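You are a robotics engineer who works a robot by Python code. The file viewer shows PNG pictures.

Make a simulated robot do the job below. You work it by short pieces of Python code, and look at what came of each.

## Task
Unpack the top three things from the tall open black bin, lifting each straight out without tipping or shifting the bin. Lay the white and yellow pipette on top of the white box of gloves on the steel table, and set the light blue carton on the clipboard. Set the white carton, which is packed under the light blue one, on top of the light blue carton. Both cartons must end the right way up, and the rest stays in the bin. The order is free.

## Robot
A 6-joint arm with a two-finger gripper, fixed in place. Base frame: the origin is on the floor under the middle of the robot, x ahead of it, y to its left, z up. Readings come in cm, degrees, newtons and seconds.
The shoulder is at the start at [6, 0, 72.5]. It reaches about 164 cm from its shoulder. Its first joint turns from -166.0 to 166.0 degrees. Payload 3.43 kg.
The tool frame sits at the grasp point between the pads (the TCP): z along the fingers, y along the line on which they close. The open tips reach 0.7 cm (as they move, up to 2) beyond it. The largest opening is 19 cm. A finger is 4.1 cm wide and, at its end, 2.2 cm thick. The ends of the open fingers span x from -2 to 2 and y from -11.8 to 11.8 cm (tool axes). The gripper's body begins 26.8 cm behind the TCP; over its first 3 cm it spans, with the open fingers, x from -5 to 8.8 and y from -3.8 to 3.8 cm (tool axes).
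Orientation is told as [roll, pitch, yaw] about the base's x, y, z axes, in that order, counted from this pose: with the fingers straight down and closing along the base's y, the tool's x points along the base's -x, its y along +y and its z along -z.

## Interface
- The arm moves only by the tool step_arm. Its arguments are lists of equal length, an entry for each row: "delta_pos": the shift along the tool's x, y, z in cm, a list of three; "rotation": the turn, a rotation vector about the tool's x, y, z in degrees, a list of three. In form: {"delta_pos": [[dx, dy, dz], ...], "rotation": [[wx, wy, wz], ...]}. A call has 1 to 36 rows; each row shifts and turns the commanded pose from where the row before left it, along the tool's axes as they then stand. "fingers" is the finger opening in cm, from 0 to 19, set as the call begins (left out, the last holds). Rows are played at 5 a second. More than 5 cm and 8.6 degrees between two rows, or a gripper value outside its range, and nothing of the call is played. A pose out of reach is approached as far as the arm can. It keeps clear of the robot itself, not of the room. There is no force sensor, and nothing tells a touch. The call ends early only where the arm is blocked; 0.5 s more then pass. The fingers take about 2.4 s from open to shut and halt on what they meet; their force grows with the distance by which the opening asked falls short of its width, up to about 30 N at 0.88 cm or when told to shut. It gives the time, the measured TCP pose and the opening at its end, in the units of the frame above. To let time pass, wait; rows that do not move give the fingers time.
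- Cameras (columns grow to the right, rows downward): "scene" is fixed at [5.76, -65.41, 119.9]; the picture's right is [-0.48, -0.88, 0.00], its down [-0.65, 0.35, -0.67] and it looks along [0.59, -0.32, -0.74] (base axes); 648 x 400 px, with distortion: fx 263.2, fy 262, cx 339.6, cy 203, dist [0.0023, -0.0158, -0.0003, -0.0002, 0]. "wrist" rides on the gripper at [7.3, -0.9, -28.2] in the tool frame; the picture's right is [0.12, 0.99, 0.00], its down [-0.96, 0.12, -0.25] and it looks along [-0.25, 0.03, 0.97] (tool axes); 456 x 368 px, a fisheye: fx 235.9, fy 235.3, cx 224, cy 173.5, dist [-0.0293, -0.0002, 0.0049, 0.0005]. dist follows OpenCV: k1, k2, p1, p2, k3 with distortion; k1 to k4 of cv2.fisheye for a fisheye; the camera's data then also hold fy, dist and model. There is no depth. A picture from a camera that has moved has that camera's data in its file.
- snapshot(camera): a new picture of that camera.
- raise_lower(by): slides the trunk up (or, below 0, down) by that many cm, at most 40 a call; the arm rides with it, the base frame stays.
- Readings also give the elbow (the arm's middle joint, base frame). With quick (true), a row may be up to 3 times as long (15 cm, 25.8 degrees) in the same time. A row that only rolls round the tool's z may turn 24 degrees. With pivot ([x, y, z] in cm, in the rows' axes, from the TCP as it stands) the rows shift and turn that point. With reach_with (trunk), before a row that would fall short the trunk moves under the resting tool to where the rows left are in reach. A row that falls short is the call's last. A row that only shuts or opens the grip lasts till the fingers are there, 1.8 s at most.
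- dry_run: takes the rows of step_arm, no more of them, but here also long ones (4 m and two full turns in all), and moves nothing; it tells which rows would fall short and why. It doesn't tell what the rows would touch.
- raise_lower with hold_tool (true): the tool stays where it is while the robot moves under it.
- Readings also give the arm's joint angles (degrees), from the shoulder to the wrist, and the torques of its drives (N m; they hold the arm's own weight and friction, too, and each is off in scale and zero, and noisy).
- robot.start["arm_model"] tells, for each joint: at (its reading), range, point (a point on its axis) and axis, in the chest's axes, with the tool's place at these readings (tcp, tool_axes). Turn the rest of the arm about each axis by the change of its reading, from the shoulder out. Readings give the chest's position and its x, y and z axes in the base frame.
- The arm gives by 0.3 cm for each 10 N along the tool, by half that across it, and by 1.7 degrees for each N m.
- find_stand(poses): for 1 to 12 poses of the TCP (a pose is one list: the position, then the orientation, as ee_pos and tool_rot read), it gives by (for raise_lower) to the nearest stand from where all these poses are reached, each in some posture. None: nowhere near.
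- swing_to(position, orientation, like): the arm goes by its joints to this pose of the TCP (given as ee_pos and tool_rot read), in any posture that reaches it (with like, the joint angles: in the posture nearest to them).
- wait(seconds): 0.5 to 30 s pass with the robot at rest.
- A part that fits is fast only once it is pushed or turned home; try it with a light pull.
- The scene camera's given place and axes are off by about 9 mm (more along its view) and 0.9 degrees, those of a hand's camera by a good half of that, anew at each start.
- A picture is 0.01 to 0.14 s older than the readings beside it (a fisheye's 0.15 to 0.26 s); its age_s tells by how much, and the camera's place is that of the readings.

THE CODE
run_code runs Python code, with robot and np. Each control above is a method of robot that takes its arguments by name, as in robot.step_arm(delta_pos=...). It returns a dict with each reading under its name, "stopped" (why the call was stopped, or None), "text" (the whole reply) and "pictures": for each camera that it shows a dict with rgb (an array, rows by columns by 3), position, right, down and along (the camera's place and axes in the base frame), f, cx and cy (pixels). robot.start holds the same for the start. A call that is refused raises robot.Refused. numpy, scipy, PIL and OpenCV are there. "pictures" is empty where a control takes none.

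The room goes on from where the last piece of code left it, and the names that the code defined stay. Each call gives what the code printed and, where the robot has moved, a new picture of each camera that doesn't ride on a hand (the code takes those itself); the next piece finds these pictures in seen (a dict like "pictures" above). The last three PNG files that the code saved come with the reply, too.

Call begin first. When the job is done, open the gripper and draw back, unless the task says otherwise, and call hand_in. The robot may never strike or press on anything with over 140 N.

Request:
begin()

```text
The code runs in /workdir/runs/start0.
clock: 0.0
ee_pos: [-14.01, -70.7, 118.42]
tool_rot: [0.0, -0.1, 0.1]
gripper_width: 18.99
joint angles: [105.8, 18.3, 0.0, 51.9, 0.0, 109.7, -105.8]
joint torques: [1.83, -48.01, 0.38, -21.83, 0.16, 0.29, 0.02]
elbow: [-1.52, -25.56, 138.22]
trunk travel left (down, up): [-10.0, 14.0]
chest position: [-0.07, 0.04, 72.35]
chest axes: [[1.0, 0.0004, 0.0], [-0.0004, 1.0, 0.0002], [0.0, -0.0002, 1.0]]
at 0 s; pictures: scene
```

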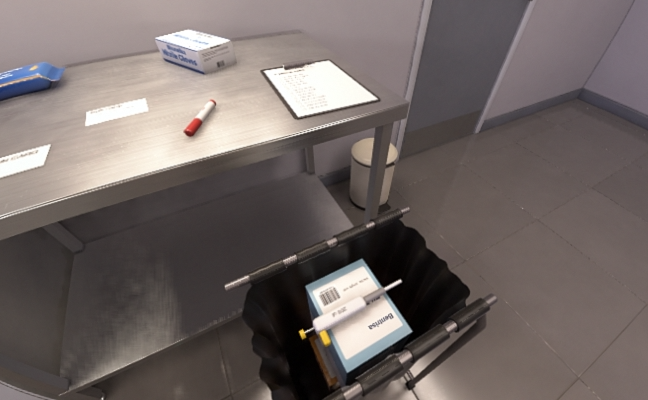

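```python
import json
from PIL import Image
s=robot.start
for k,v in s.items():
    if k!='pictures': print(k, v)
for k,v in s['pictures'].items():
    print(k,{a:b for a,b in v.items() if a!='rgb'})
r=robot.snapshot(camera='wrist')
print(r['text'])
p=r['pictures']['wrist']
print({a:b for a,b in p.items() if a!='rgb'})
Image.fromarray(p['rgb']).resize((912,736),Image.LANCZOS).save('w0.png')
Image.fromarray(s['pictures']['scene']['rgb']).resize((1620,1000),Image.LANCZOS).save('s0.png')
```

```text
stopped None
text clock: 0.0
ee_pos: [-14.01, -70.7, 118.42]
tool_rot: [0.0, -0.1, 0.1]
gripper_width: 18.99
joint angles: [105.8, 18.3, 0.0, 51.9, 0.0, 109.7, -105.8]
joint torques: [1.83, -48.01, 0.38, -21.83, 0.16, 0.29, 0.02]
elbow: [-1.52, -25.56, 138.22]
trunk travel left (down, up): [-10.0, 14.0]
chest position: [-0.07, 0.04, 72.35]
chest axes: [[1.0, 0.0004, 0.0], [-0.0004, 1.0, 0.0002], [0.0, -0.0002, 1.0]]
clock 0.0
ee_pos [-14.01, -70.7, 118.42]
tool_rot [0.0, -0.1, 0.1]
gripper_width 18.99
joint angles [105.8, 18.3, 0.0, 51.9, 0.0, 109.7, -105.8]
joint torques [1.83, -48.01, 0.38, -21.83, 0.16, 0.29, 0.02]
elbow [-1.52, -25.56, 138.22]
trunk travel left (down, up) [-10.0, 14.0]
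chest position [-0.07, 0.04, 72.35]
chest axes [[1.0, 0.0004, 0.0], [-0.0004, 1.0, 0.0002], [0.0, -0.0002, 1.0]]
arm_model {'at': [105.81, 18.33, 0.0, 51.93, 0.0, 109.74, -105.83], 'range': [[-164.0, 164.0], [-84.0, 118.0], [0.0, 0.0], [2.0, 147.0], [-164.0, 164.0], [-115.0, 115.0], [-172.0, 172.0]], 'point': [[6.0, 0.01, -21.43], [6.0, 0.02, 0.01], [4.18, -6.4, 20.16], [-1.29, -25.73, 65.69], [-5.06, -39.03, 75.71], [-13.99, -70.58, 87.48], [-14.0, -70.58, 80.48]], 'axis': [[0.0, -0.0002, -1.0], [0.9622, -0.2725, 0.0], [0.0, 0.0, 0.0], [0.9622, -0.2725, 0.0], [-0.2565, -0.9055, 0.338], [0.9621, -0.2725, 0.0], [-0.0001, -0.0002, -1.0]], 'slides': [False, False, False, False, False, False, False], 'tcp': [-14.0, -70.59, 45.98], 'tool_axes': [[-1.0, -0.0003, 0.0001], [-0.0003, 1.0, -0.0002], [-0.0001, -0.0002, -1.0]]}
scene {'position': array([  5.76, -65.41, 119.9 ]), 'right': array([-0.4766, -0.8791,  0.    ]), 'down': array([-0.6507,  0.3528, -0.6724]), 'along': array([ 0.5911, -0.3204, -0.7402]), 'f': 263.2, 'cx': 339.6, 'cy': 203.0, 'fy': 262.0, 'dist': array([ 0.0023, -0.0158, -0.0003, -0.0002,  0.    ]), 'model': 'radial', 'age_s': 0.113}
wrist {'position': array([-21.32, -71.5 , 146.74]), 'right': array([-1.214e-01,  9.926e-01,  2.000e-04]), 'down': array([0.9617, 0.1175, 0.2474]), 'along': array([ 0.2456,  0.0303, -0.9689]), 'f': 235.9, 'cx': 224.0, 'cy': 173.5, 'fy': 235.3, 'dist': array([-0.0293, -0.0002,  0.0049,  0.0005]), 'model': 'fisheye', 'age_s': 0.221}
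taken
{'position': array([-21.32, -71.5 , 146.74]), 'right': array([-1.214e-01,  9.926e-01,  2.000e-04]), 'down': array([0.9617, 0.1175, 0.2474]), 'along': array([ 0.2456,  0.0303, -0.9689]), 'f': 235.9, 'cx': 224.0, 'cy': 173.5, 'fy': 235.3, 'dist': array([-0.0293, -0.0002,  0.0049,  0.0005]), 'model': 'fisheye', 'age_s': 0.221}
at 0 s; pictures: w0.png, s0.png
```

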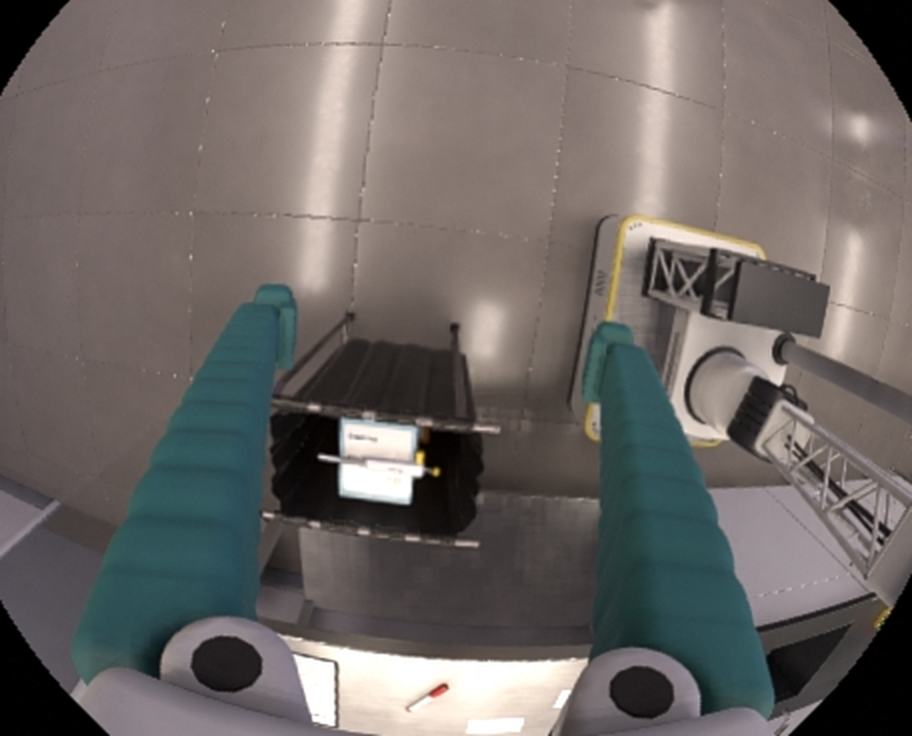

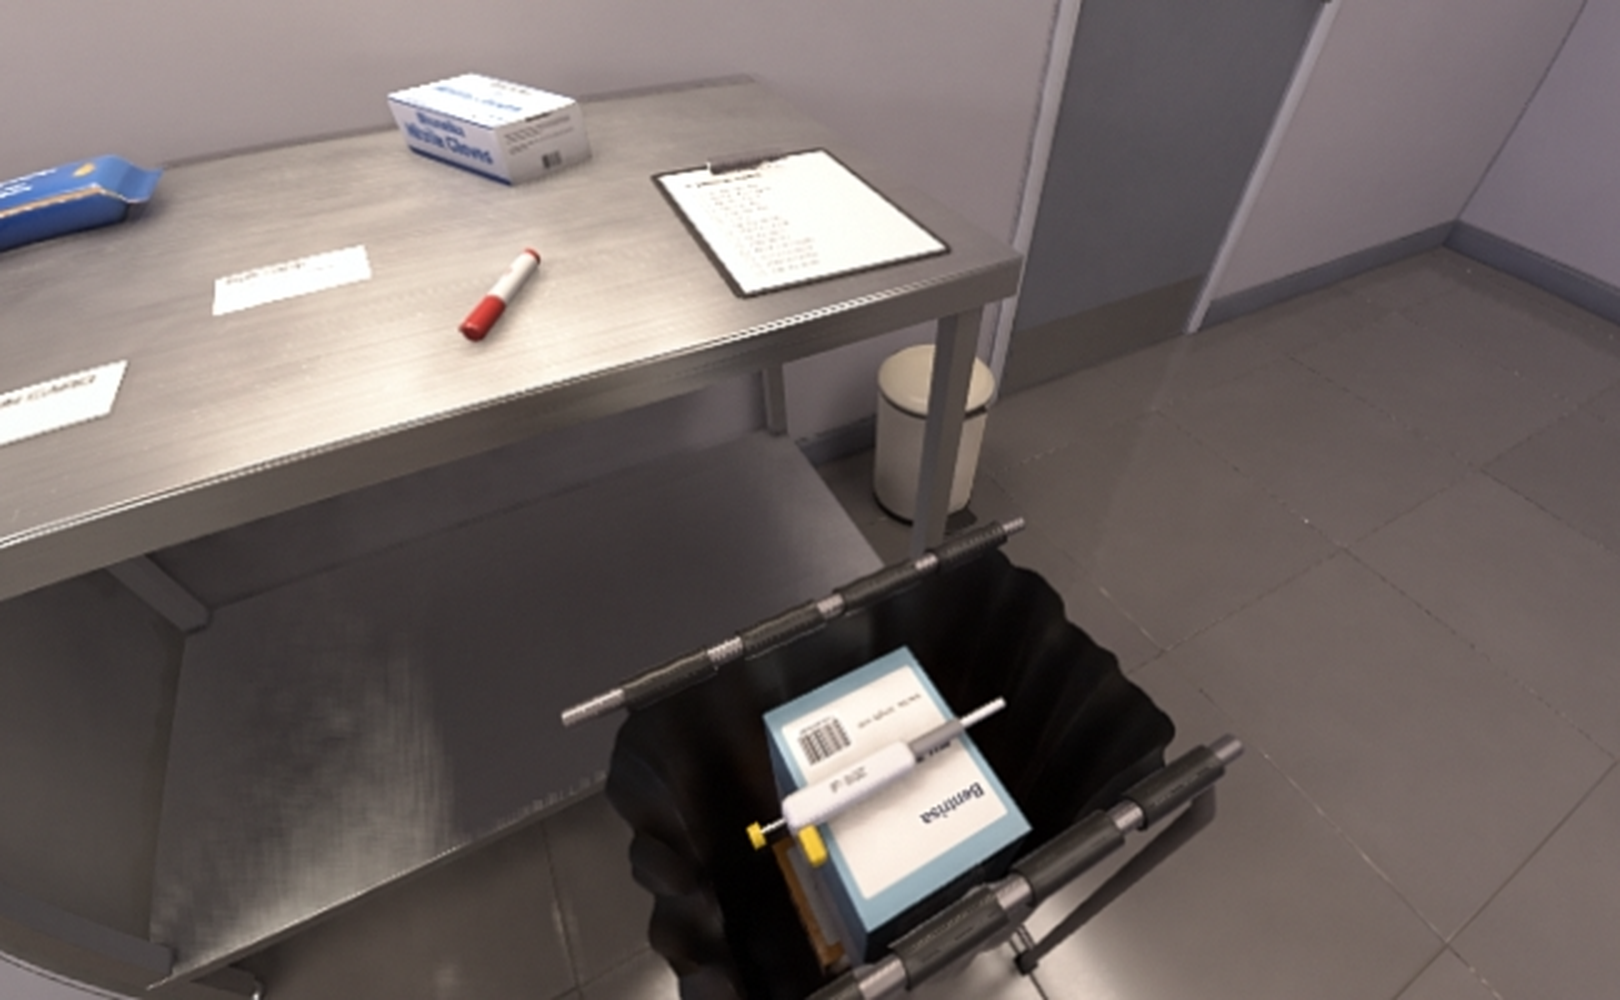

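```python
import cv2
from scipy.spatial.transform import Rotation as Rot
R0=np.diag([-1.,1,-1])
def Rm(rpy): return Rot.from_euler('xyz',rpy,degrees=True).as_matrix()@R0
def K(c): return np.array([[c['f'],0,c['cx']],[0,c['fy'],c['cy']],[0,0,1.]])
def CR(c): return np.array([c['right'],c['down'],c['along']]).T
def ray(c,uv):
    p=np.array(uv,float).reshape(1,1,2)
    if c['model']=='fisheye': n=cv2.fisheye.undistortPoints(p,K(c),np.array(c['dist'],float))
    else: n=cv2.undistortPoints(p,K(c),np.array(c['dist'],float))
    d=CR(c)@np.array([n[0,0,0],n[0,0,1],1]); return d/np.linalg.norm(d)
def proj(c,P):
    P=np.atleast_2d(np.array(P,float)); q=(P-c['position'])@CR(c)
    if c['model']=='fisheye': u,_=cv2.fisheye.projectPoints(q.reshape(-1,1,3),np.zeros(3),np.zeros(3),K(c),np.array(c['dist'],float))
    else: u,_=cv2.projectPoints(q.reshape(-1,1,3),np.zeros(3),np.zeros(3),K(c),np.array(c['dist'],float))
    return u.reshape(-1,2)
def onz(c,uv,z):
    d=ray(c,uv); return c['position']+d*(z-c['position'][2])/d[2]
def tri(obs):
    A=np.zeros((3,3));b=np.zeros(3)
    for c,uv in obs:
        d=ray(c,uv);M=np.eye(3)-np.outer(d,d);A+=M;b+=M@c['position']
    P=np.linalg.solve(A,b)
    return P.round(2),[np.round(proj(c,P)[0]-uv,1).tolist() for c,uv in obs]
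def un(uv,k,o=(0,0)): return ((uv[0]+.5)/k-.5+o[0],(uv[1]+.5)/k-.5+o[1])
S0=s['pictures']['scene'];W0=p
for n,a,b in [('far-left',(764,715),(411,504)),('far-right',(906,647),(339,496)),('near-right',(1032,828),(340,418)),('near-left',(866,932),(416,425)),('piptip',(1003,703),(319,457)),('pipknob',(755,836),(436,471)),('railfarL',(565,718),(479,544)),('railnearR',(1240,743),(272,401))]:
    print(n,tri([(S0,un(a,2.5)),(W0,un(b,2))]))
print('marker',tri([(S0,un((470,330),2.5)),(W0,un((446,688),2))]))
print('clip',tri([(S0,un((742,297),2.5)),(W0,un((338,661),2))]))
```

```text
far-left (array([ 30.8 , -71.56,  67.8 ]), [[3.2, -4.3], [2.5, -1.0]])
far-right (array([ 32.42, -86.5 ,  65.16]), [[1.8, -5.5], [2.6, -2.0]])
near-right (array([ 13.28, -85.76,  68.48]), [[3.8, -7.8], [3.8, -1.8]])
near-left (array([ 12.9 , -71.71,  69.17]), [[6.3, -6.9], [4.0, -0.6]])
piptip (array([ 22.77, -90.27,  67.1 ]), [[2.0, -6.1], [2.8, -2.0]])
pipknob (array([ 21.44, -67.37,  70.22]), [[5.5, -4.8], [3.2, -0.4]])
railfarL (array([ 28.5 , -59.45,  82.82]), [[5.4, -1.7], [2.2, 0.5]])
railnearR (array([  9.19, -97.47,  76.3 ]), [[0.2, -1.5], [0.6, -0.5]])
marker (array([ 72.32, -60.09,  84.26]), [[2.4, -0.1], [1.1, 0.3]])
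clip (array([ 63.51, -84.31,  85.78]), [[-0.8, -0.8], [-0.2, -0.6]])
at 0 s; pictures: none, as the robot has not moved
```

```python
cur=robot.start
def pose(): return np.array(cur['ee_pos'],float),Rm(cur['tool_rot'])
def rows(P,rpy=None,step=3.0,astep=6.0,frm=None):
    p0,Ra=pose() if frm is None else frm
    Rb=Ra if rpy is None else (Rm(rpy) if np.ndim(rpy)==1 else rpy)
    P=np.array(P,float); rv=Rot.from_matrix(Ra.T@Rb).as_rotvec()
    n=int(max(1,np.ceil(np.linalg.norm(P-p0)/step),np.ceil(np.degrees(np.linalg.norm(rv))/astep)))
    dp=[];dr=[]
    for i in range(n):
        Ri=Ra@Rot.from_rotvec(rv*i/n).as_matrix()
        dp.append((Ri.T@(P-p0)/n).tolist());dr.append(np.degrees(rv/n).tolist())
    return dp,dr
def st(r=None):
    r=r or cur
    print('t',r['clock'],'pos',r['ee_pos'],'rot',r['tool_rot'],'w',r['gripper_width'],'q',r['joint angles'],'tq',r['joint torques'],'elb',r['elbow'],'stop',r['stopped'])
def go(P,rpy=None,step=3.0,astep=6.0,fingers=None,v=True):
    global cur
    dp,dr=rows(P,rpy,step,astep)
    for i in range(0,len(dp),36):
        kw={} if fingers is None else {'fingers':fingers}
        cur=robot.step_arm(delta_pos=dp[i:i+36],rotation=dr[i:i+36],**kw)
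        if cur['stopped']: print(cur['text']);break
    if v: st()
    return cur
def dry(P,rpy=None,frm=None):
    dp,dr=rows(P,rpy,10,15,frm)
    r=robot.dry_run(delta_pos=dp,rotation=dr);print(r['text'])
def grip(w,n=1):
    global cur
    cur=robot.step_arm(delta_pos=[[0,0,0]]*n,rotation=[[0,0,0]]*n,fingers=w);st()
PICS={}
def snap(name,cam='wrist',k=2,save=True):
    global cur
    if cam=='wrist': cur=robot.wait(seconds=0.5)
    c=robot.snapshot(camera=cam)['pictures'][cam];c['ee']=pose();PICS[name]=c
    if save: show(c,name,k)
    return c
def show(c,name,k=2,box=None,gamma=1,pts=None):
    im=c['rgb'];o=(0,0)
    if box: im=im[box[1]:box[3],box[0]:box[2]];o=box[:2]
    if gamma!=1: im=(255*(im/255.)**gamma).astype(np.uint8)
    im=cv2.resize(im,None,fx=k,fy=k,interpolation=cv2.INTER_CUBIC)
    if pts is not None:
        for u in proj(c,pts):
            cv2.drawMarker(im,(int(round((u[0]-o[0]+.5)*k-.5)),int(round((u[1]-o[1]+.5)*k-.5))),(255,0,0),cv2.MARKER_CROSS,10,1)
    Image.fromarray(im).save(name+'.png')
dry([15,-80,112],[0,0,0])
print(robot.find_stand(poses=[[22,-79,55,0,0,0],[22,-79,112,0,0,0],[75,-93,95,0,0,0],[75,-93,120,0,0,0],[105,-70,95,0,0,0],[105,-70,115,0,0,0]])['text'])
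```

```text
every row is in reach
by: None
at 0 s; pictures: scene
```

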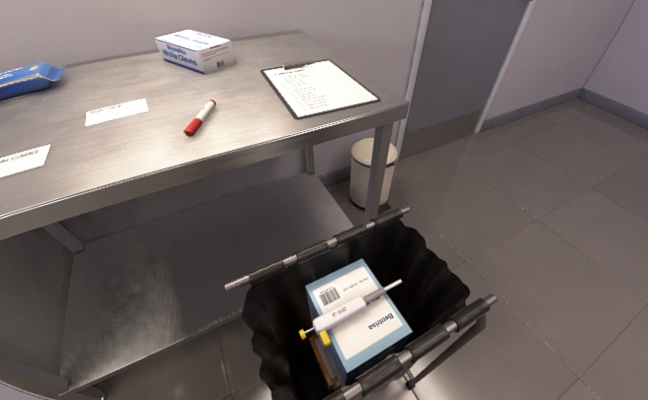

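```python
go([12,-79,112],[0,0,0]); snap('w1')
go([32,-79,108],[0,0,0]); snap('w2')
```

```text
t 2.5 pos [11.9, -78.89, 111.88] rot [0.1, 0.3, 0.0] w 18.99 q [85.4, 21.7, 0.0, 54.4, -0.4, 104.1, -85.6] tq [0.77, -53.91, -0.57, -23.11, 0.04, 0.43, 0.0] elb [8.74, -30.66, 136.48] stop None
t 4.9 pos [32.2, -78.92, 108.33] rot [0.1, 0.4, 0.1] w 18.99 q [71.5, 24.9, 0.0, 53.4, -0.4, 101.9, -71.6] tq [0.97, -57.03, 0.38, -22.27, 0.2, 0.43, 0.16] elb [16.76, -32.37, 134.63] stop None
at 5 s; pictures: scene, w1.png, w2.png
```

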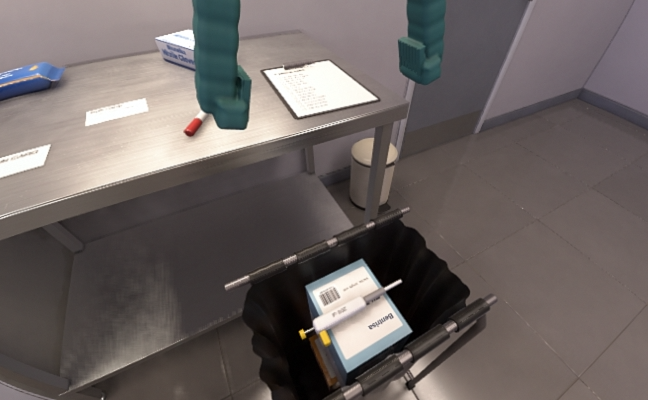

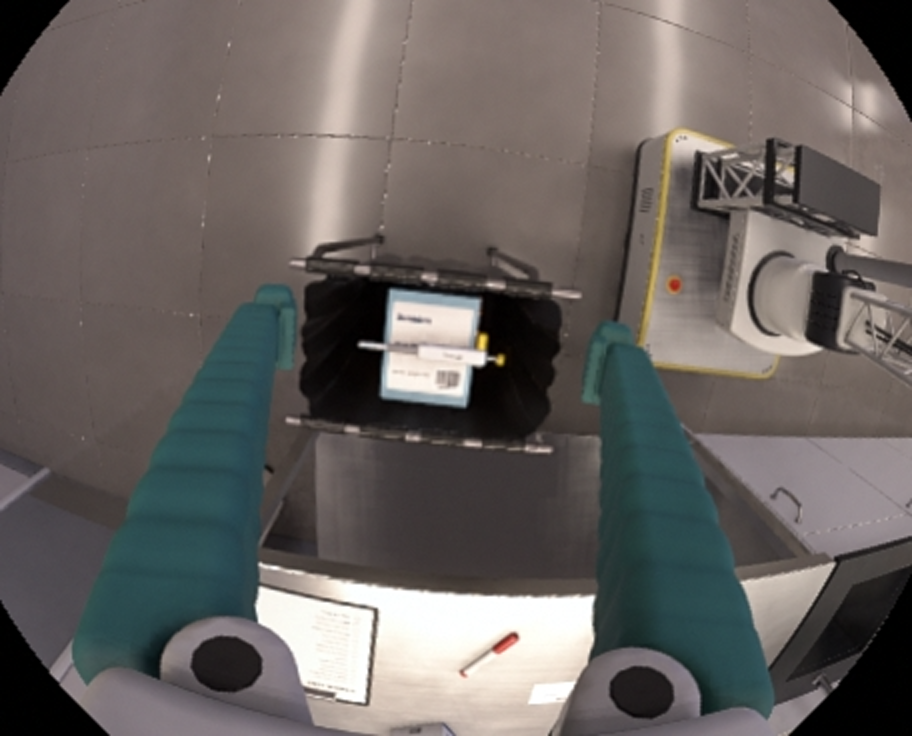

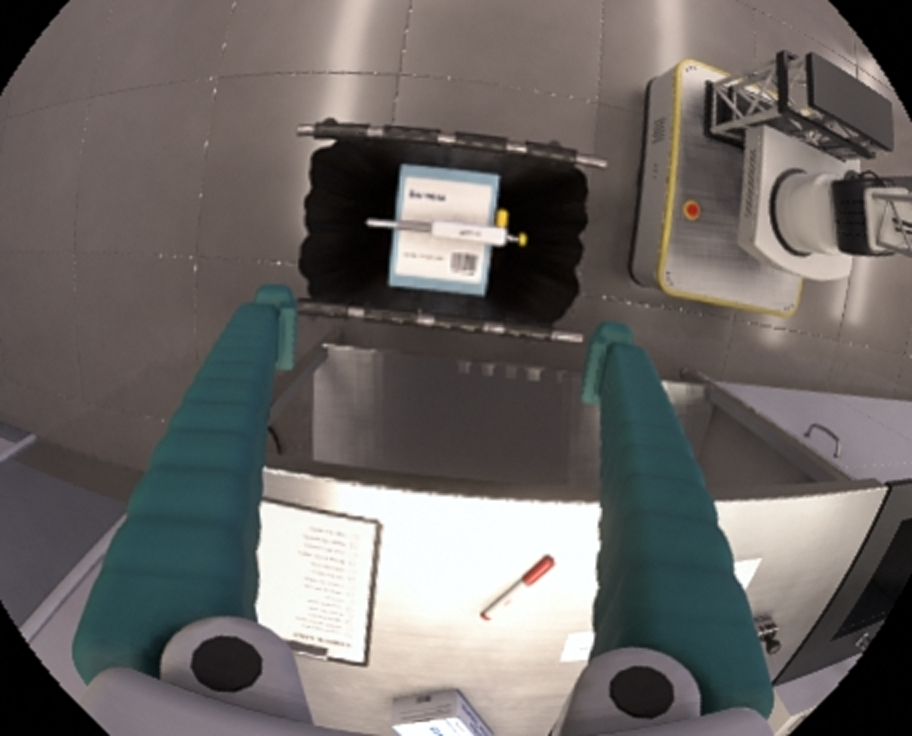

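```python
go([24,-79,95],[0,0,0]); snap('w3')
go([22,-79,95],[0,0,-90]); snap('w4')
go([20,-79,97],[0,0,-179]); snap('w5')
```

```text
t 6.9 pos [23.76, -79.05, 94.88] rot [0.1, -0.2, 0.0] w 18.99 q [77.4, 20.9, 0.0, 75.0, 0.3, 84.2, -77.5] tq [1.28, -53.03, 0.45, -23.07, 0.58, 0.29, -0.3] elb [12.55, -29.01, 137.09] stop None
t 11.1 pos [22.05, -79.13, 94.94] rot [-0.1, 0.1, -90.2] w 18.99 q [78.4, 20.6, 0.0, 75.3, 0.0, 84.2, 11.8] tq [1.4, -53.89, 0.35, -24.65, 0.17, 0.31, -0.18] elb [11.98, -29.01, 136.87] stop None
t 15.2 pos [20.09, -79.2, 97.09] rot [-0.2, -0.1, -179.0] w 18.99 q [79.9, 20.4, 0.0, 73.4, -0.1, 86.5, 99.1] tq [3.48, -54.9, 0.17, -22.7, 0.32, 0.04, -0.03] elb [10.96, -28.49, 137.19] stop None
at 16 s; pictures: scene, w3.png, w4.png, w5.png
```

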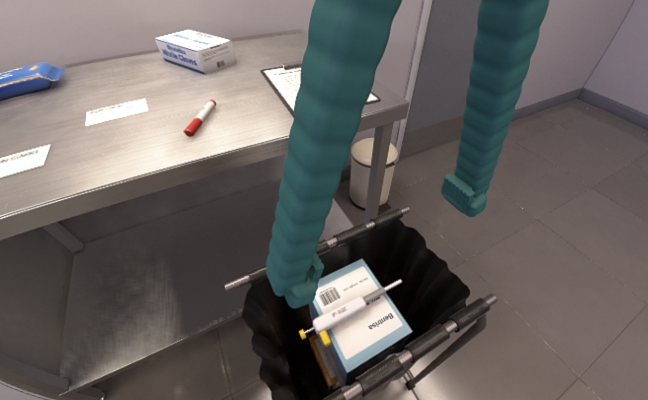

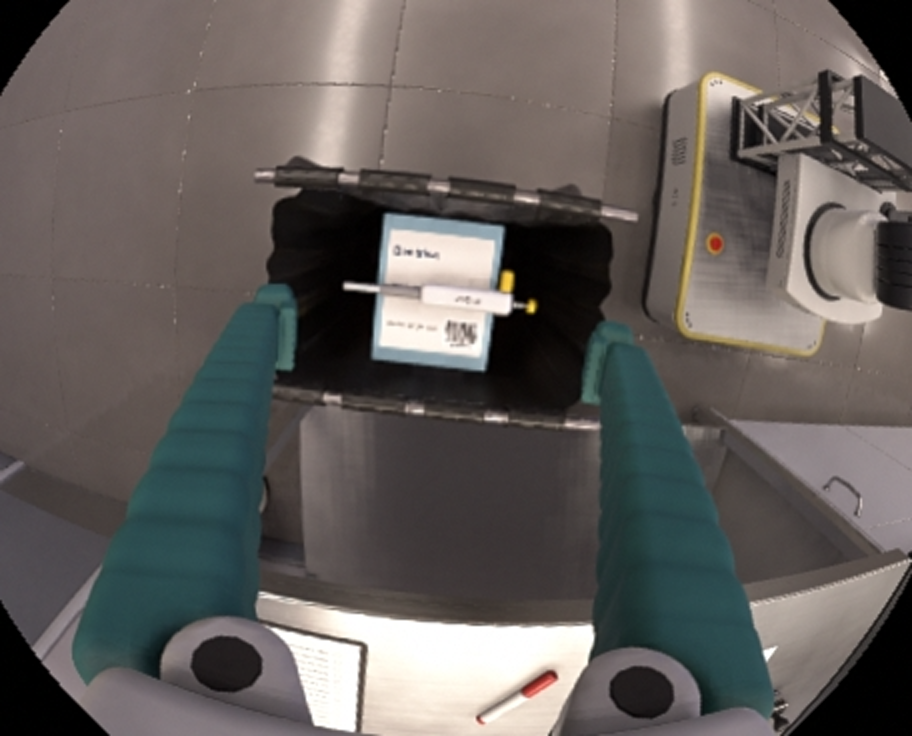

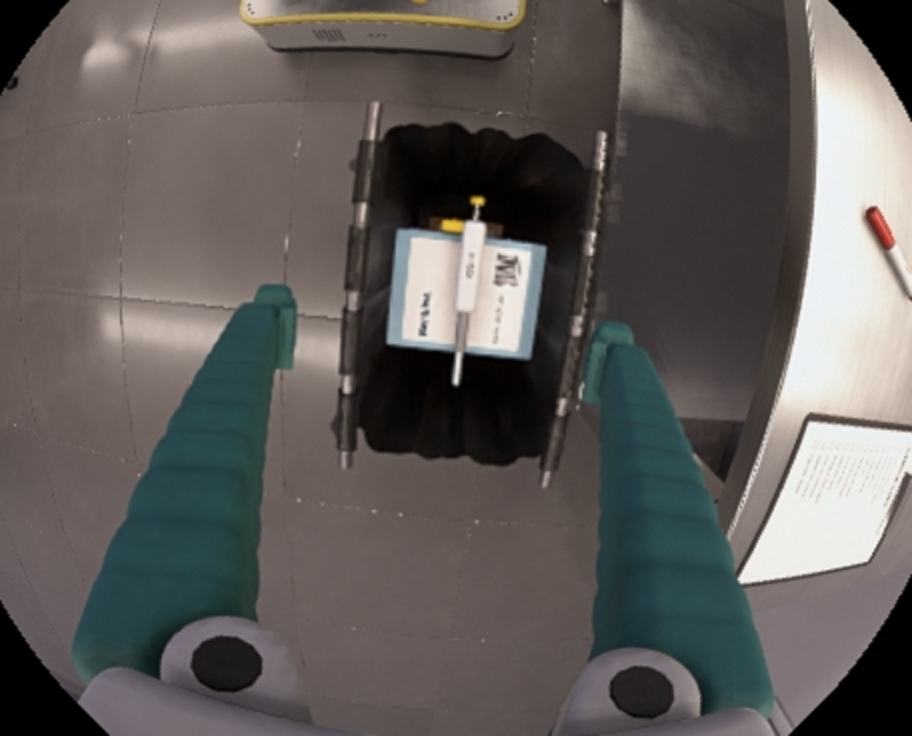

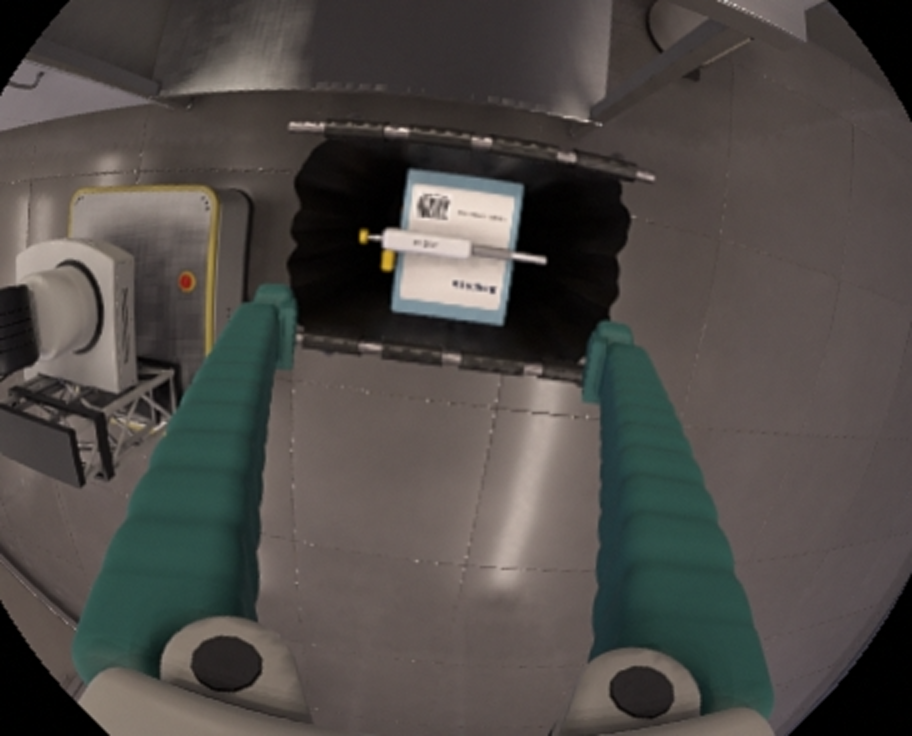

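```python
go([28,-76,112],[0,0,-90],astep=8)
go([40,-70,112],[0,0,0],astep=8)
dry([70,-62,112],[0,-20,0])
dry([62,-88,112],[-15,-15,0])
```

```text
t 18.4 pos [28.04, -75.85, 111.83] rot [-0.1, -0.3, -90.0] w 18.99 q [73.7, 21.2, 0.0, 55.3, -0.1, 103.2, 16.2] tq [2.41, -52.26, 1.46, -21.78, 0.27, 0.35, 0.04] elb [14.35, -28.85, 136.63] stop None
t 21.3 pos [39.98, -69.83, 112.11] rot [0.3, -0.2, 0.2] w 18.99 q [64.2, 20.3, 0.0, 56.4, 0.3, 103.4, -64.3] tq [0.97, -51.78, 0.65, -23.31, 0.17, 0.16, 0.12] elb [18.8, -26.24, 136.94] stop None
every row is in reach
every row is in reach
at 21 s; pictures: scene
```

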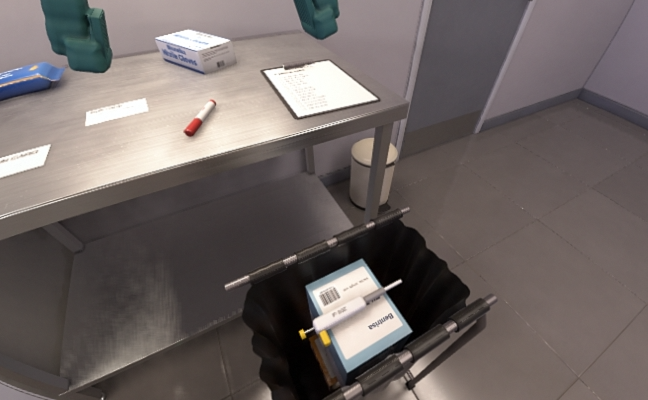

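```python
go([66,-64,112],[0,-20,0]); snap('w6')
go([64,-88,110],[-15,-12,0]); snap('w7')
```

```text
t 23.5 pos [66.21, -64.42, 112.16] rot [-0.4, -19.5, 0.0] w 18.99 q [54.2, 20.8, 0.0, 58.3, 15.5, 88.9, -52.7] tq [1.41, -51.16, 0.24, -24.29, 0.59, 0.06, -0.03] elb [23.2, -24.22, 137.06] stop None
t 26.1 pos [63.98, -87.74, 109.87] rot [-14.6, -12.1, 0.0] w 18.99 q [57.3, 35.9, 0.0, 33.9, 2.0, 91.3, -55.4] tq [1.25, -69.98, -0.17, -22.3, 0.39, -0.28, -0.17] elb [30.7, -37.99, 126.92] stop None
at 27 s; pictures: scene, w6.png, w7.png
```

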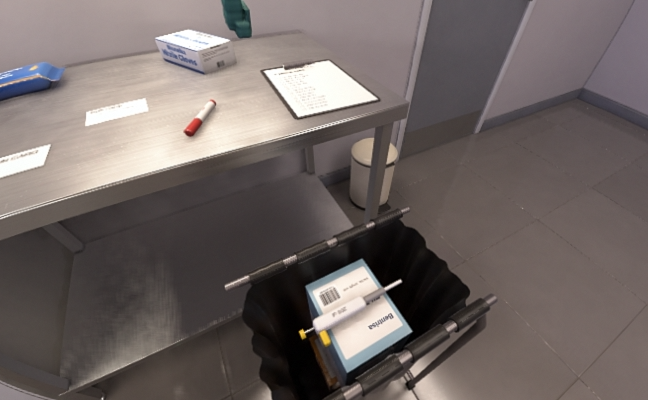

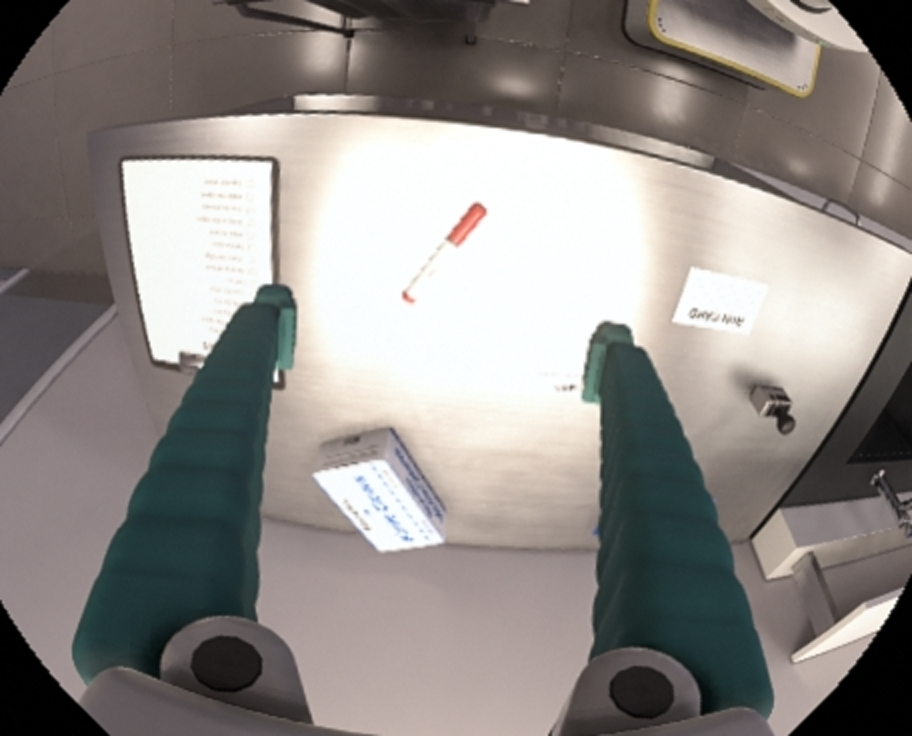

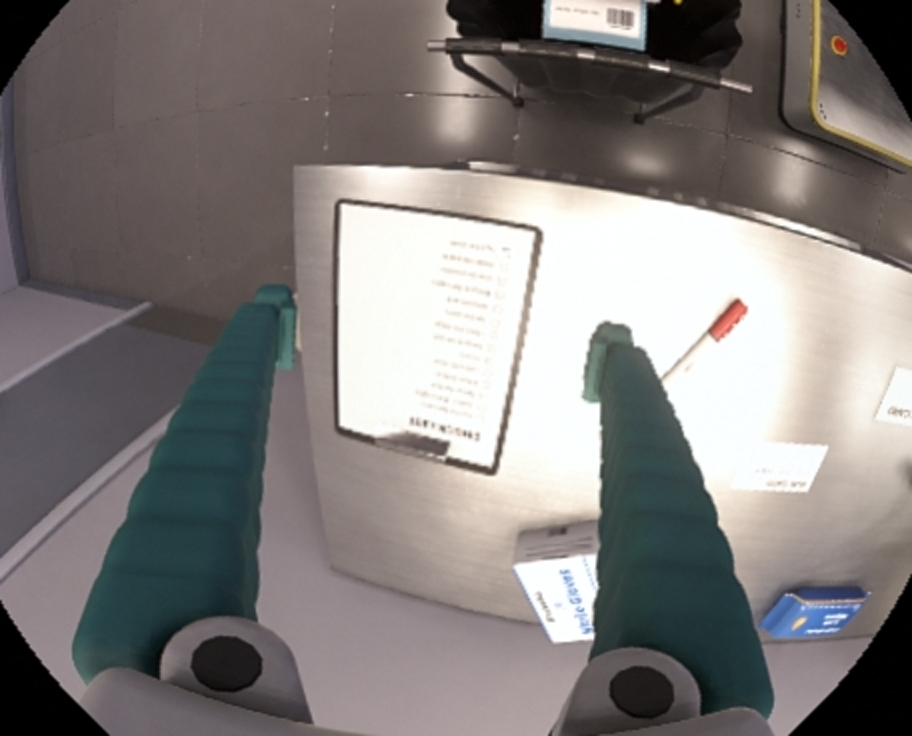

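```python
from scipy.optimize import least_squares
PICS['w0']=W0; W0['ee']=(np.array(s['ee_pos']),Rm(s['tool_rot'])); PICS['s']=S0
OBS={
'A':dict(w0=(340,418),w1=(389,288),w2=(401,165),w3=(384,213),w4=(387,344),w5=(503,325),s=(1032,828)),
'B':dict(w0=(416,425),w1=(482,297),w2=(500,174),w3=(505,225),w4=(397,228),w5=(391,311),s=(866,932)),
'C':dict(w0=(411,504),w1=(468,408),w2=(486,296),w3=(486,371),w4=(546,244),w5=(409,169),w7=(645,50),s=(764,715)),
'D':dict(w0=(339,496),w1=(381,398),w2=(389,286),w3=(371,358),w4=(531,360),w5=(524,184),w7=(542,37),s=(906,647)),
'knob':dict(w0=(436,471),w1=(500,359),w2=(522,239),w3=(532,306),w4=(478,202),w5=(364,236),s=(756,836)),
'tip':dict(w0=(319,457),w1=(359,344),w2=(367,222),w3=(343,286),w4=(456,386),w5=(546,260),s=(1003,703)),
'rNR':dict(w1=(291,263),w2=(298,129),w3=(255,175),w4=(347,467),s=(1242,742)),
'rNL':dict(w0=(499,429),w1=(581,295),w2=(606,164),w3=(637,216),w4=(376,102)),
'rFL':dict(w0=(479,544),w1=(551,450),w2=(582,339),w4=(602,132),w5=(289,126),w7=(752,90),s=(564,718)),
'rFR':dict(w1=(287,420),w4=(546,486),w5=(655,179),w7=(428,46),s=(1024,523)),
'cNL':dict(w1=(379,608),w2=(383,521),w3=(368,644),w4=(808,413),w6=(278,157),w7=(543,228),s=(742,298)),
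'cNR':dict(w6=(120,157),w7=(337,198),s=(951,250)),
'cFL':dict(w1=(370,706),w2=(368,666),w6=(285,388),w7=(496,474),s=(651,176)),
'cFR':dict(w6=(151,364),w7=(335,432),s=(825,147)),
'tNR':dict(w6=(88,132),w7=(294,166),s=(1021,256)),
'estop':dict(w1=(674,285),w2=(692,210),w3=(715,243),w5=(187,282),w7=(839,45)),
'g1':dict(w6=(313,474),w7=(513,567),s=(576,99)),
'g2':dict(w6=(383,459),s=(497,128)),
'g3':dict(w6=(444,541),s=(388,96)),
'g4':dict(w6=(380,551),w7=(552,642),s=(470,72)),
'g1b':dict(w6=(322,443),w7=(519,532),w2=(393,699),s=(591,157)),
'g2b':dict(w6=(392,427),w2=(459,688),s=(513,184)),
}
def corr(c,x):
    c=dict(c)
    if c['model']=='fisheye': d=x[:6]
    else: d=x[6:12]
    M=CR(c); c['position']=c['position']+M@d[:3]; M=M@Rot.from_rotvec(np.radians(d[3:])).as_matrix()
    c['right'],c['down'],c['along']=M.T
    return c
def bundle(OBS):
    names=list(OBS)
    ob=[(i,k,np.array(un(uv,2.5 if k=='s' else 2))) for i,n in enumerate(names) for k,uv in OBS[n].items()]
    P0=np.array([tri([(PICS[k],uv) for j,k,uv in ob if j==i])[0] for i in range(len(names))])
    def f(x):
        P=x[12:].reshape(-1,3);cs={k:corr(PICS[k],x) for k in set(o[1] for o in ob)}
        r=[(proj(cs[k],P[i])[0]-uv)/0.5 for i,k,uv in ob]
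        return np.concatenate(r+[x[:6]/0.4,x[6:12]/0.7])
    sol=least_squares(f,np.r_[np.zeros(12),P0.ravel()],loss='soft_l1')
    x=sol.x;print('corr',x[:12].round(2));r=f(x)[:-12].reshape(-1,2)*.5;print('rms',r.std())
    for (i,k,uv),e in zip(ob,r):
        if np.linalg.norm(e)>1.2: print('  big',names[i],k,e.round(1))
    PT={n:x[12:].reshape(-1,3)[i] for i,n in enumerate(names)}
    for n in PT: print(n,PT[n].round(2))
    return x[:12],PT
X,PT=bundle(OBS)
```

```text
corr [ 0.47  0.61 -0.35  0.17 -0.03  0.39 -0.35 -1.65  1.54  0.66  0.44 -0.55]
rms 0.49482054803288167
  big A w0 [ 0.4 -1.9]
  big B w1 [-0.5  1.2]
  big B w3 [-0.   1.4]
  big rNR w4 [-1.3  0.6]
  big rNR s [-1.6  0.1]
  big rNL w3 [-0.9  1.2]
  big cNR w7 [1.3 0.5]
  big tNR w7 [ 1.5 -0. ]
A [ 15.58 -87.65  64.18]
B [ 15.53 -72.48  64.58]
C [ 34.51 -72.43  64.13]
D [ 34.65 -87.64  63.96]
knob [ 25.11 -68.    65.05]
tip [ 25.12 -91.85  65.03]
rNR [  11.96 -102.56   71.57]
rNL [ 12.06 -57.89  70.85]
rFL [ 38.23 -57.95  71.05]
rFR [  38.04 -102.85   70.8 ]
cNL [ 59.86 -83.56  89.46]
cNR [  58.86 -105.74   89.57]
cFL [ 91.47 -84.85  89.34]
cFR [  90.59 -107.67   89.43]
tNR [  55.16 -111.62   89.26]
estop [  9.83 -18.57  27.4 ]
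g1 [101.86 -80.09  95.51]
g2 [ 96.56 -70.11  95.17]
g3 [114.95 -60.13  95.33]
g4 [120.44 -70.48  95.48]
g1b [101.97 -80.34  88.94]
g2b [ 96.01 -69.65  89.46]
at 27 s; pictures: none, as the robot has not moved
```

```python
def C(n): return corr(PICS[n],X)
print('far table corner',onz(C('s'),un((750,76),2.5),89.1), onz(C('w7'),un((331,569),2),89.1))
go([50,-70,112],[0,-25,0])
cur=robot.raise_lower(by=14,hold_tool=True); st(); print(cur['text'])
go([55,-70,118],[0,-55,0]); snap('w8')
```

```text
far table corner [ 126.59173594 -111.97596947   89.1       ] [ 125.36561546 -112.56308078   89.1       ]
t 28.9 pos [49.99, -69.97, 111.61] rot [0.1, -25.2, -0.1] w 18.99 q [69.3, 16.2, 0.0, 67.7, 23.4, 87.0, -68.5] tq [0.55, -48.79, 0.34, -24.37, 1.1, -0.32, -0.09] elb [14.62, -22.56, 139.02] stop None
t 31.6 pos [50.07, -70.01, 111.62] rot [0.2, -25.2, -0.1] w 18.99 q [69.3, 15.5, 0.0, 84.4, 24.6, 72.4, -75.1] tq [1.97, -47.52, 1.4, -23.77, 0.93, 0.22, -0.16] elb [14.3, -21.59, 153.65] stop None
clock: 31.6
ee_pos: [50.07, -70.01, 111.62]
tool_rot: [0.2, -25.2, -0.1]
gripper_width: 18.99
joint angles: [69.3, 15.5, 0.0, 84.4, 24.6, 72.4, -75.1]
joint torques: [1.97, -47.52, 1.4, -23.77, 0.93, 0.22, -0.16]
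elbow: [14.3, -21.59, 153.65]
trunk travel left (down, up): [-24.0, 0.0]
chest position: [0.01, -0.15, 86.53]
chest axes: [[1.0, 0.0, -0.0001], [0.0, 1.0, 0.0003], [0.0001, -0.0003, 1.0]]
t 33.1 pos [55.1, -69.78, 117.97] rot [-0.6, -54.8, 0.5] w 18.99 q [77.8, 13.6, 0.0, 95.3, 58.5, 69.2, -99.4] tq [1.61, -44.04, 0.76, -24.15, 1.97, 0.49, -0.19] elb [10.67, -20.85, 154.13] stop None
at 34 s; pictures: scene, w8.png
```

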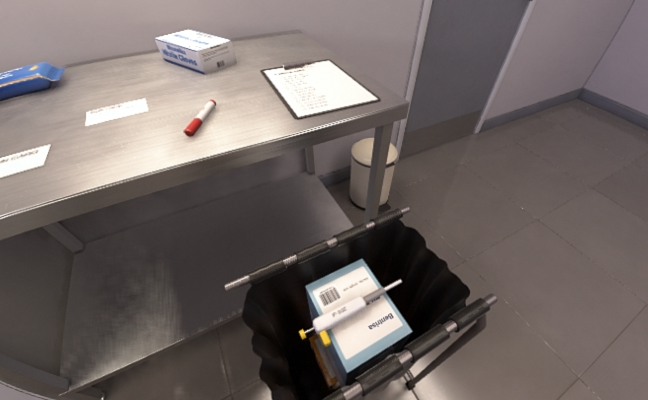

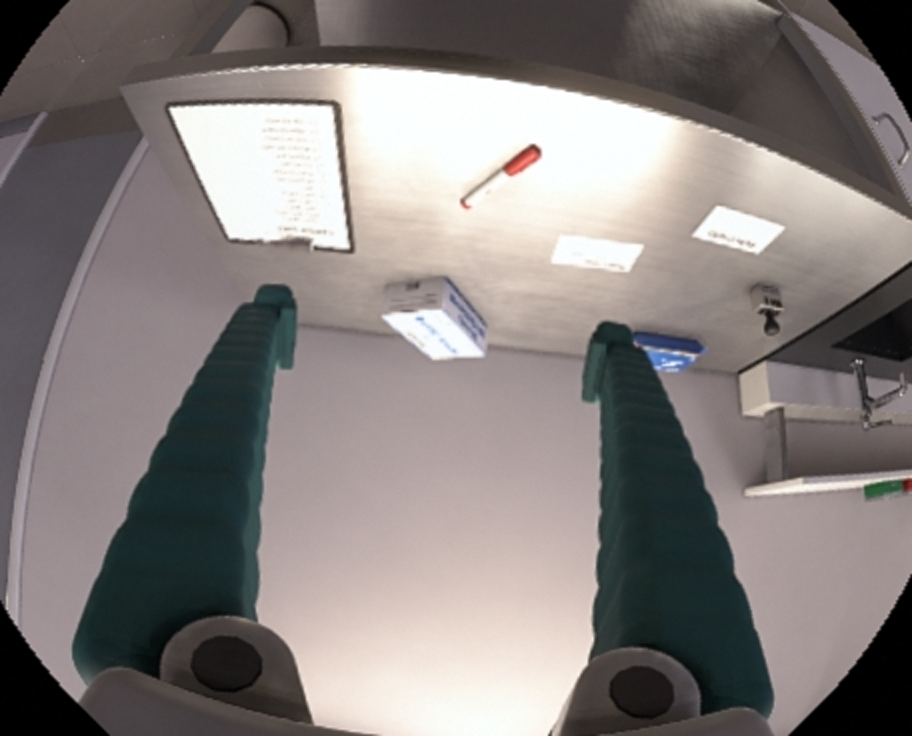

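```python
go([35,-72,110],[0,-30,-45],astep=7)
go([25,-72,100],[0,-30,-90],astep=7,fingers=8)
c=snap('s1','scene',save=False); show(c,'s1',4,(120,60,440,330))
go([25,-70,82],[0,-30,-90],fingers=8)
c=snap('w9',save=False); show(c,'w9',3,gamma=0.7)
```

```text
t 35.9 pos [34.91, -72.29, 110.23] rot [0.1, -30.1, -45.2] w 18.99 q [76.2, 3.3, 0.0, 104.1, 20.3, 48.0, -41.4] tq [2.2, -28.62, 0.91, -24.67, 1.36, -0.76, -0.45] elb [8.15, -8.35, 157.05] stop None
t 37.8 pos [25.14, -71.94, 100.1] rot [0.1, -30.2, -90.0] w 7.95 q [69.5, 2.2, 0.0, 117.3, -18.5, 33.3, 33.5] tq [0.77, -26.85, 0.46, -23.78, 0.09, -0.91, -0.19] elb [8.76, -7.01, 157.1] stop None
t 39.5 pos [24.9, -69.44, 81.98] rot [-0.4, -29.8, -89.8] w 7.95 q [68.7, 10.0, 0.0, 131.8, -46.5, 14.6, 64.1] tq [2.99, -31.65, -0.57, -19.61, -0.12, -0.13, -0.1] elb [12.24, -15.82, 155.55] stop None
at 40 s; pictures: scene, s1.png, w9.png
```

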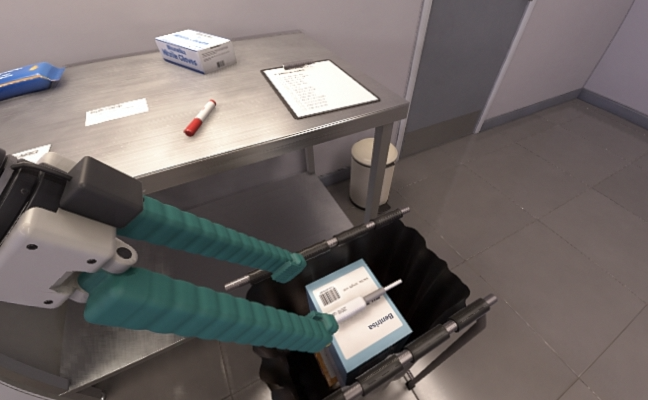

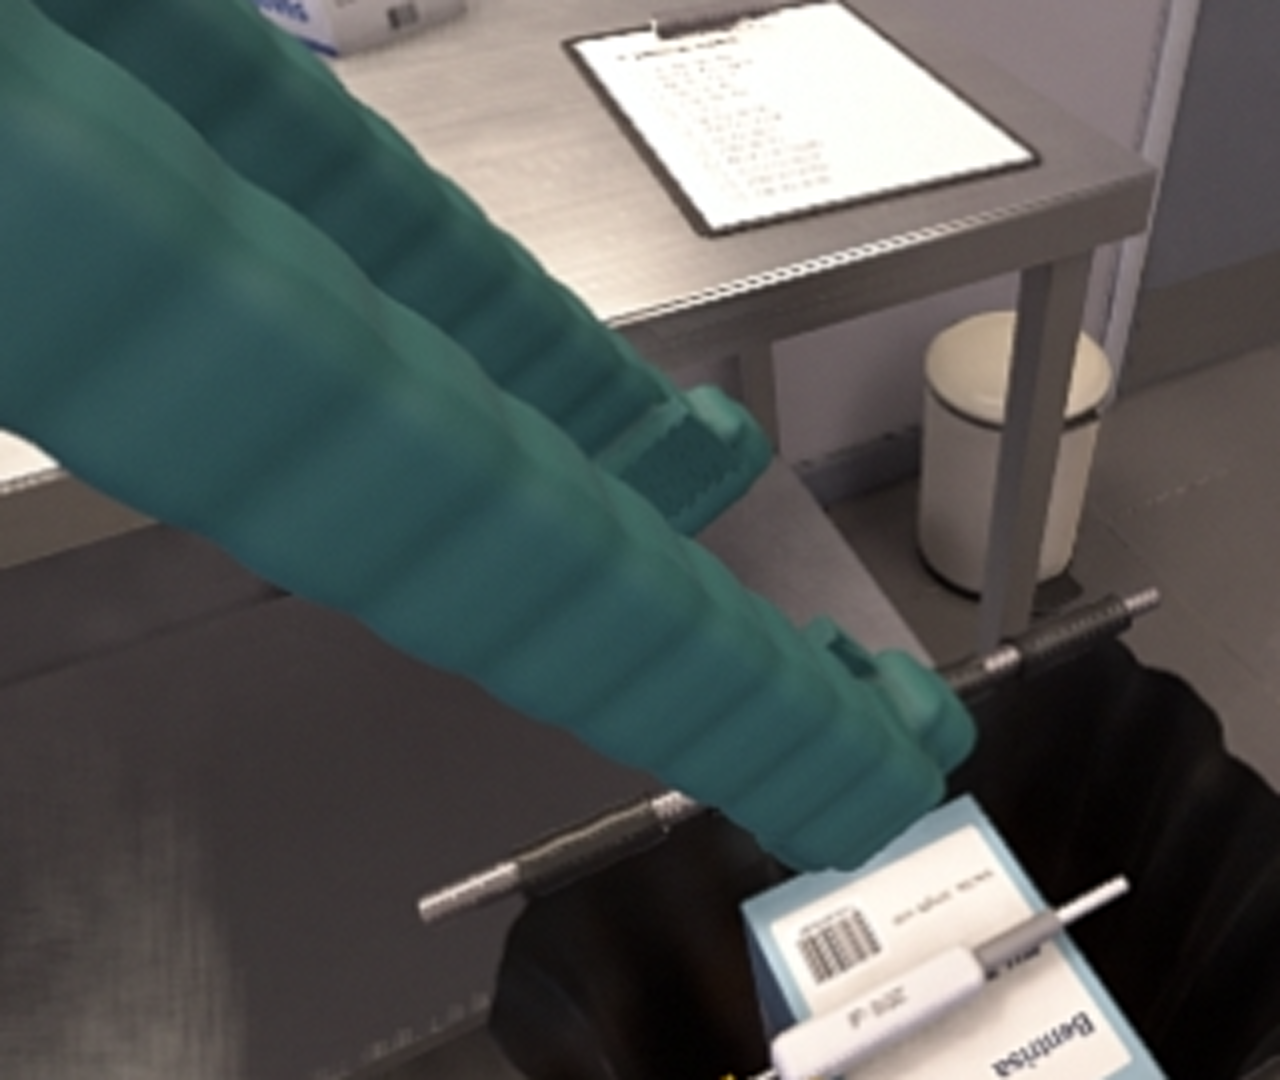

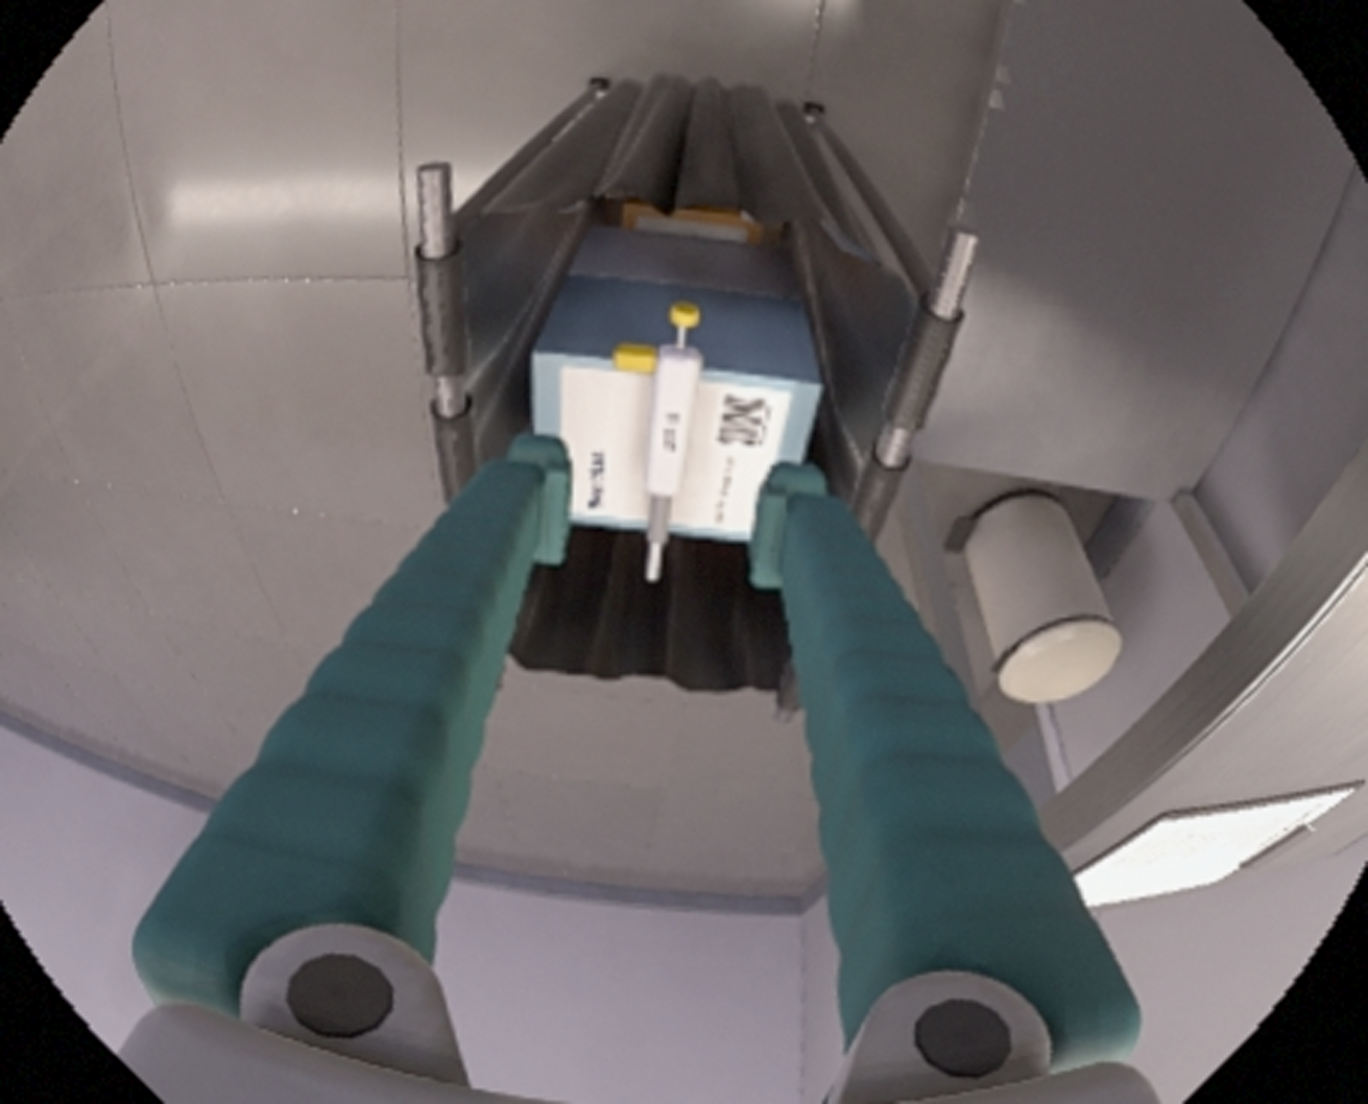

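```python
def onplane(c,uv,ax,v):
    d=ray(c,uv); return (c['position']+d*(v-c['position'][ax])/d[ax]).round(2)
c=C('w9')
for n,uv in [('B',(534,351)),('C',(822,385))]: print(n,onz(c,un(uv,3),64.2).round(2))
for n,uv in [('B',(534,351)),('C',(822,385)),('Bb',(568,276)),('Cb',(802,298)),('wb',(590,226)),('wb2',(790,243))]: print(n,onplane(c,un(uv,3),1,-72.45))
show(c,'a',8,(170,55,290,200),gamma=0.8,pts=[PT[k] for k in ['A','B','C','D','knob','tip']])
show(C('s'),'b',8,(290,250,420,395),gamma=0.7,pts=[PT[k] for k in ['A','B','C','D','knob','tip']])
c=C('s1');p0,Ra=c['ee']
pts=[p0+Ra@np.array([x,y,z]) for y in (-4,4) for x in (-2,2) for z in (-1.3,1.3,2)]
show(c,'c',8,(250,140,380,290),pts=pts)
am=s['arm_model']
def fk(q,ch):
    Rr=np.eye(3);t=np.zeros(3)
    for i in range(7):
        if i==2: continue
        a=np.array(am['axis'][i]);a=a/np.linalg.norm(a);pt=np.array(am['point'][i])
        Ri=Rot.from_rotvec(a*np.radians(q[i]-am['at'][i])).as_matrix()
        t=t+Rr@(pt-Ri@pt);Rr=Rr@Ri
    return Rr@np.array(am['tcp'])+t+[0,0,ch],Rr@np.array(am['tool_axes']).T
def ik(P,rpy,ch=86.5,q0=None):
    q0=np.array(cur['joint angles'] if q0 is None else q0,float);idx=[0,1,3,4,5,6];Rt=Rm(rpy)
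    lo=np.array(am['range'])[idx,0];hi=np.array(am['range'])[idx,1]
    def f(x):
        q=q0.copy();q[idx]=x;p,Rr=fk(q,ch);return np.r_[p-P,30*Rot.from_matrix(Rr.T@Rt).as_rotvec()]
    so=least_squares(f,np.clip(q0[idx],lo+.1,hi-.1),bounds=(lo,hi));q=q0.copy();q[idx]=so.x
    w=np.array(P)-41.5*Rt[:,2]-[6,0,ch]
    return q.round(1),round(np.linalg.norm(so.fun),2),round(np.linalg.norm(w),1)
print(fk(cur['joint angles'],86.5)[0],cur['ee_pos'],cur['chest position'])
for ch in (86.5,72.5,62.5):
    for th in (20,25,30): print(ch,th,ik([25,-77,67],[0,-th,-90],ch))
```

```text
B [ 15.35 -72.91  64.2 ]
C [ 34.37 -73.    64.2 ]
B [ 15.52 -72.45  64.97]
C [ 34.14 -72.45  65.12]
Bb [ 15.51 -72.45  52.9 ]
Cb [ 34.08 -72.45  51.96]
wb [ 15.33 -72.45  40.96]
wb2 [ 34.19 -72.45  39.27]
[ 24.97376728 -69.38622671  82.05381758] [24.9, -69.43, 81.97] [0.01, -0.13, 86.53]
86.5 20 (array([ 73.2,  26.3,   0. , 123.3, -27.3,  12.5,  42.6]), np.float64(0.0), np.float64(68.5))
86.5 25 (array([ 72.3,  25.8,   0. , 127.4, -68.6,   7.9,  84.6]), np.float64(0.0), np.float64(65.0))
86.5 30 (array([  71.3,   25.7,    0. ,  131.3, -121.2,   10.8,  138. ]), np.float64(0.0), np.float64(61.6))
72.5 20 (array([ 73.2,  17.5,   0. , 117.1, -12.7,  26.8,  27.2]), np.float64(0.0), np.float64(73.7))
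72.5 25 (array([ 72.3,  16.2,   0. , 121.3, -22.1,  20. ,  37.1]), np.float64(0.0), np.float64(70.2))
72.5 30 (array([ 71.3,  15.3,   0. , 125.4, -41.1,  14.1,  56.6]), np.float64(0.0), np.float64(66.7))
62.5 20 (array([ 73.2,  12.8,   0. , 110.8,  -9.3,  37.5,  23.3]), np.float64(0.0), np.float64(78.7))
62.5 25 (array([ 72.3,  11.1,   0. , 115.1, -14.6,  30.7,  28.8]), np.float64(0.0), np.float64(75.3))
62.5 30 (array([ 71.3,   9.7,   0. , 119.3, -23.1,  24.1,  37.6]), np.float64(0.0), np.float64(71.8))
at 40 s; pictures: a.png, b.png, c.png
```

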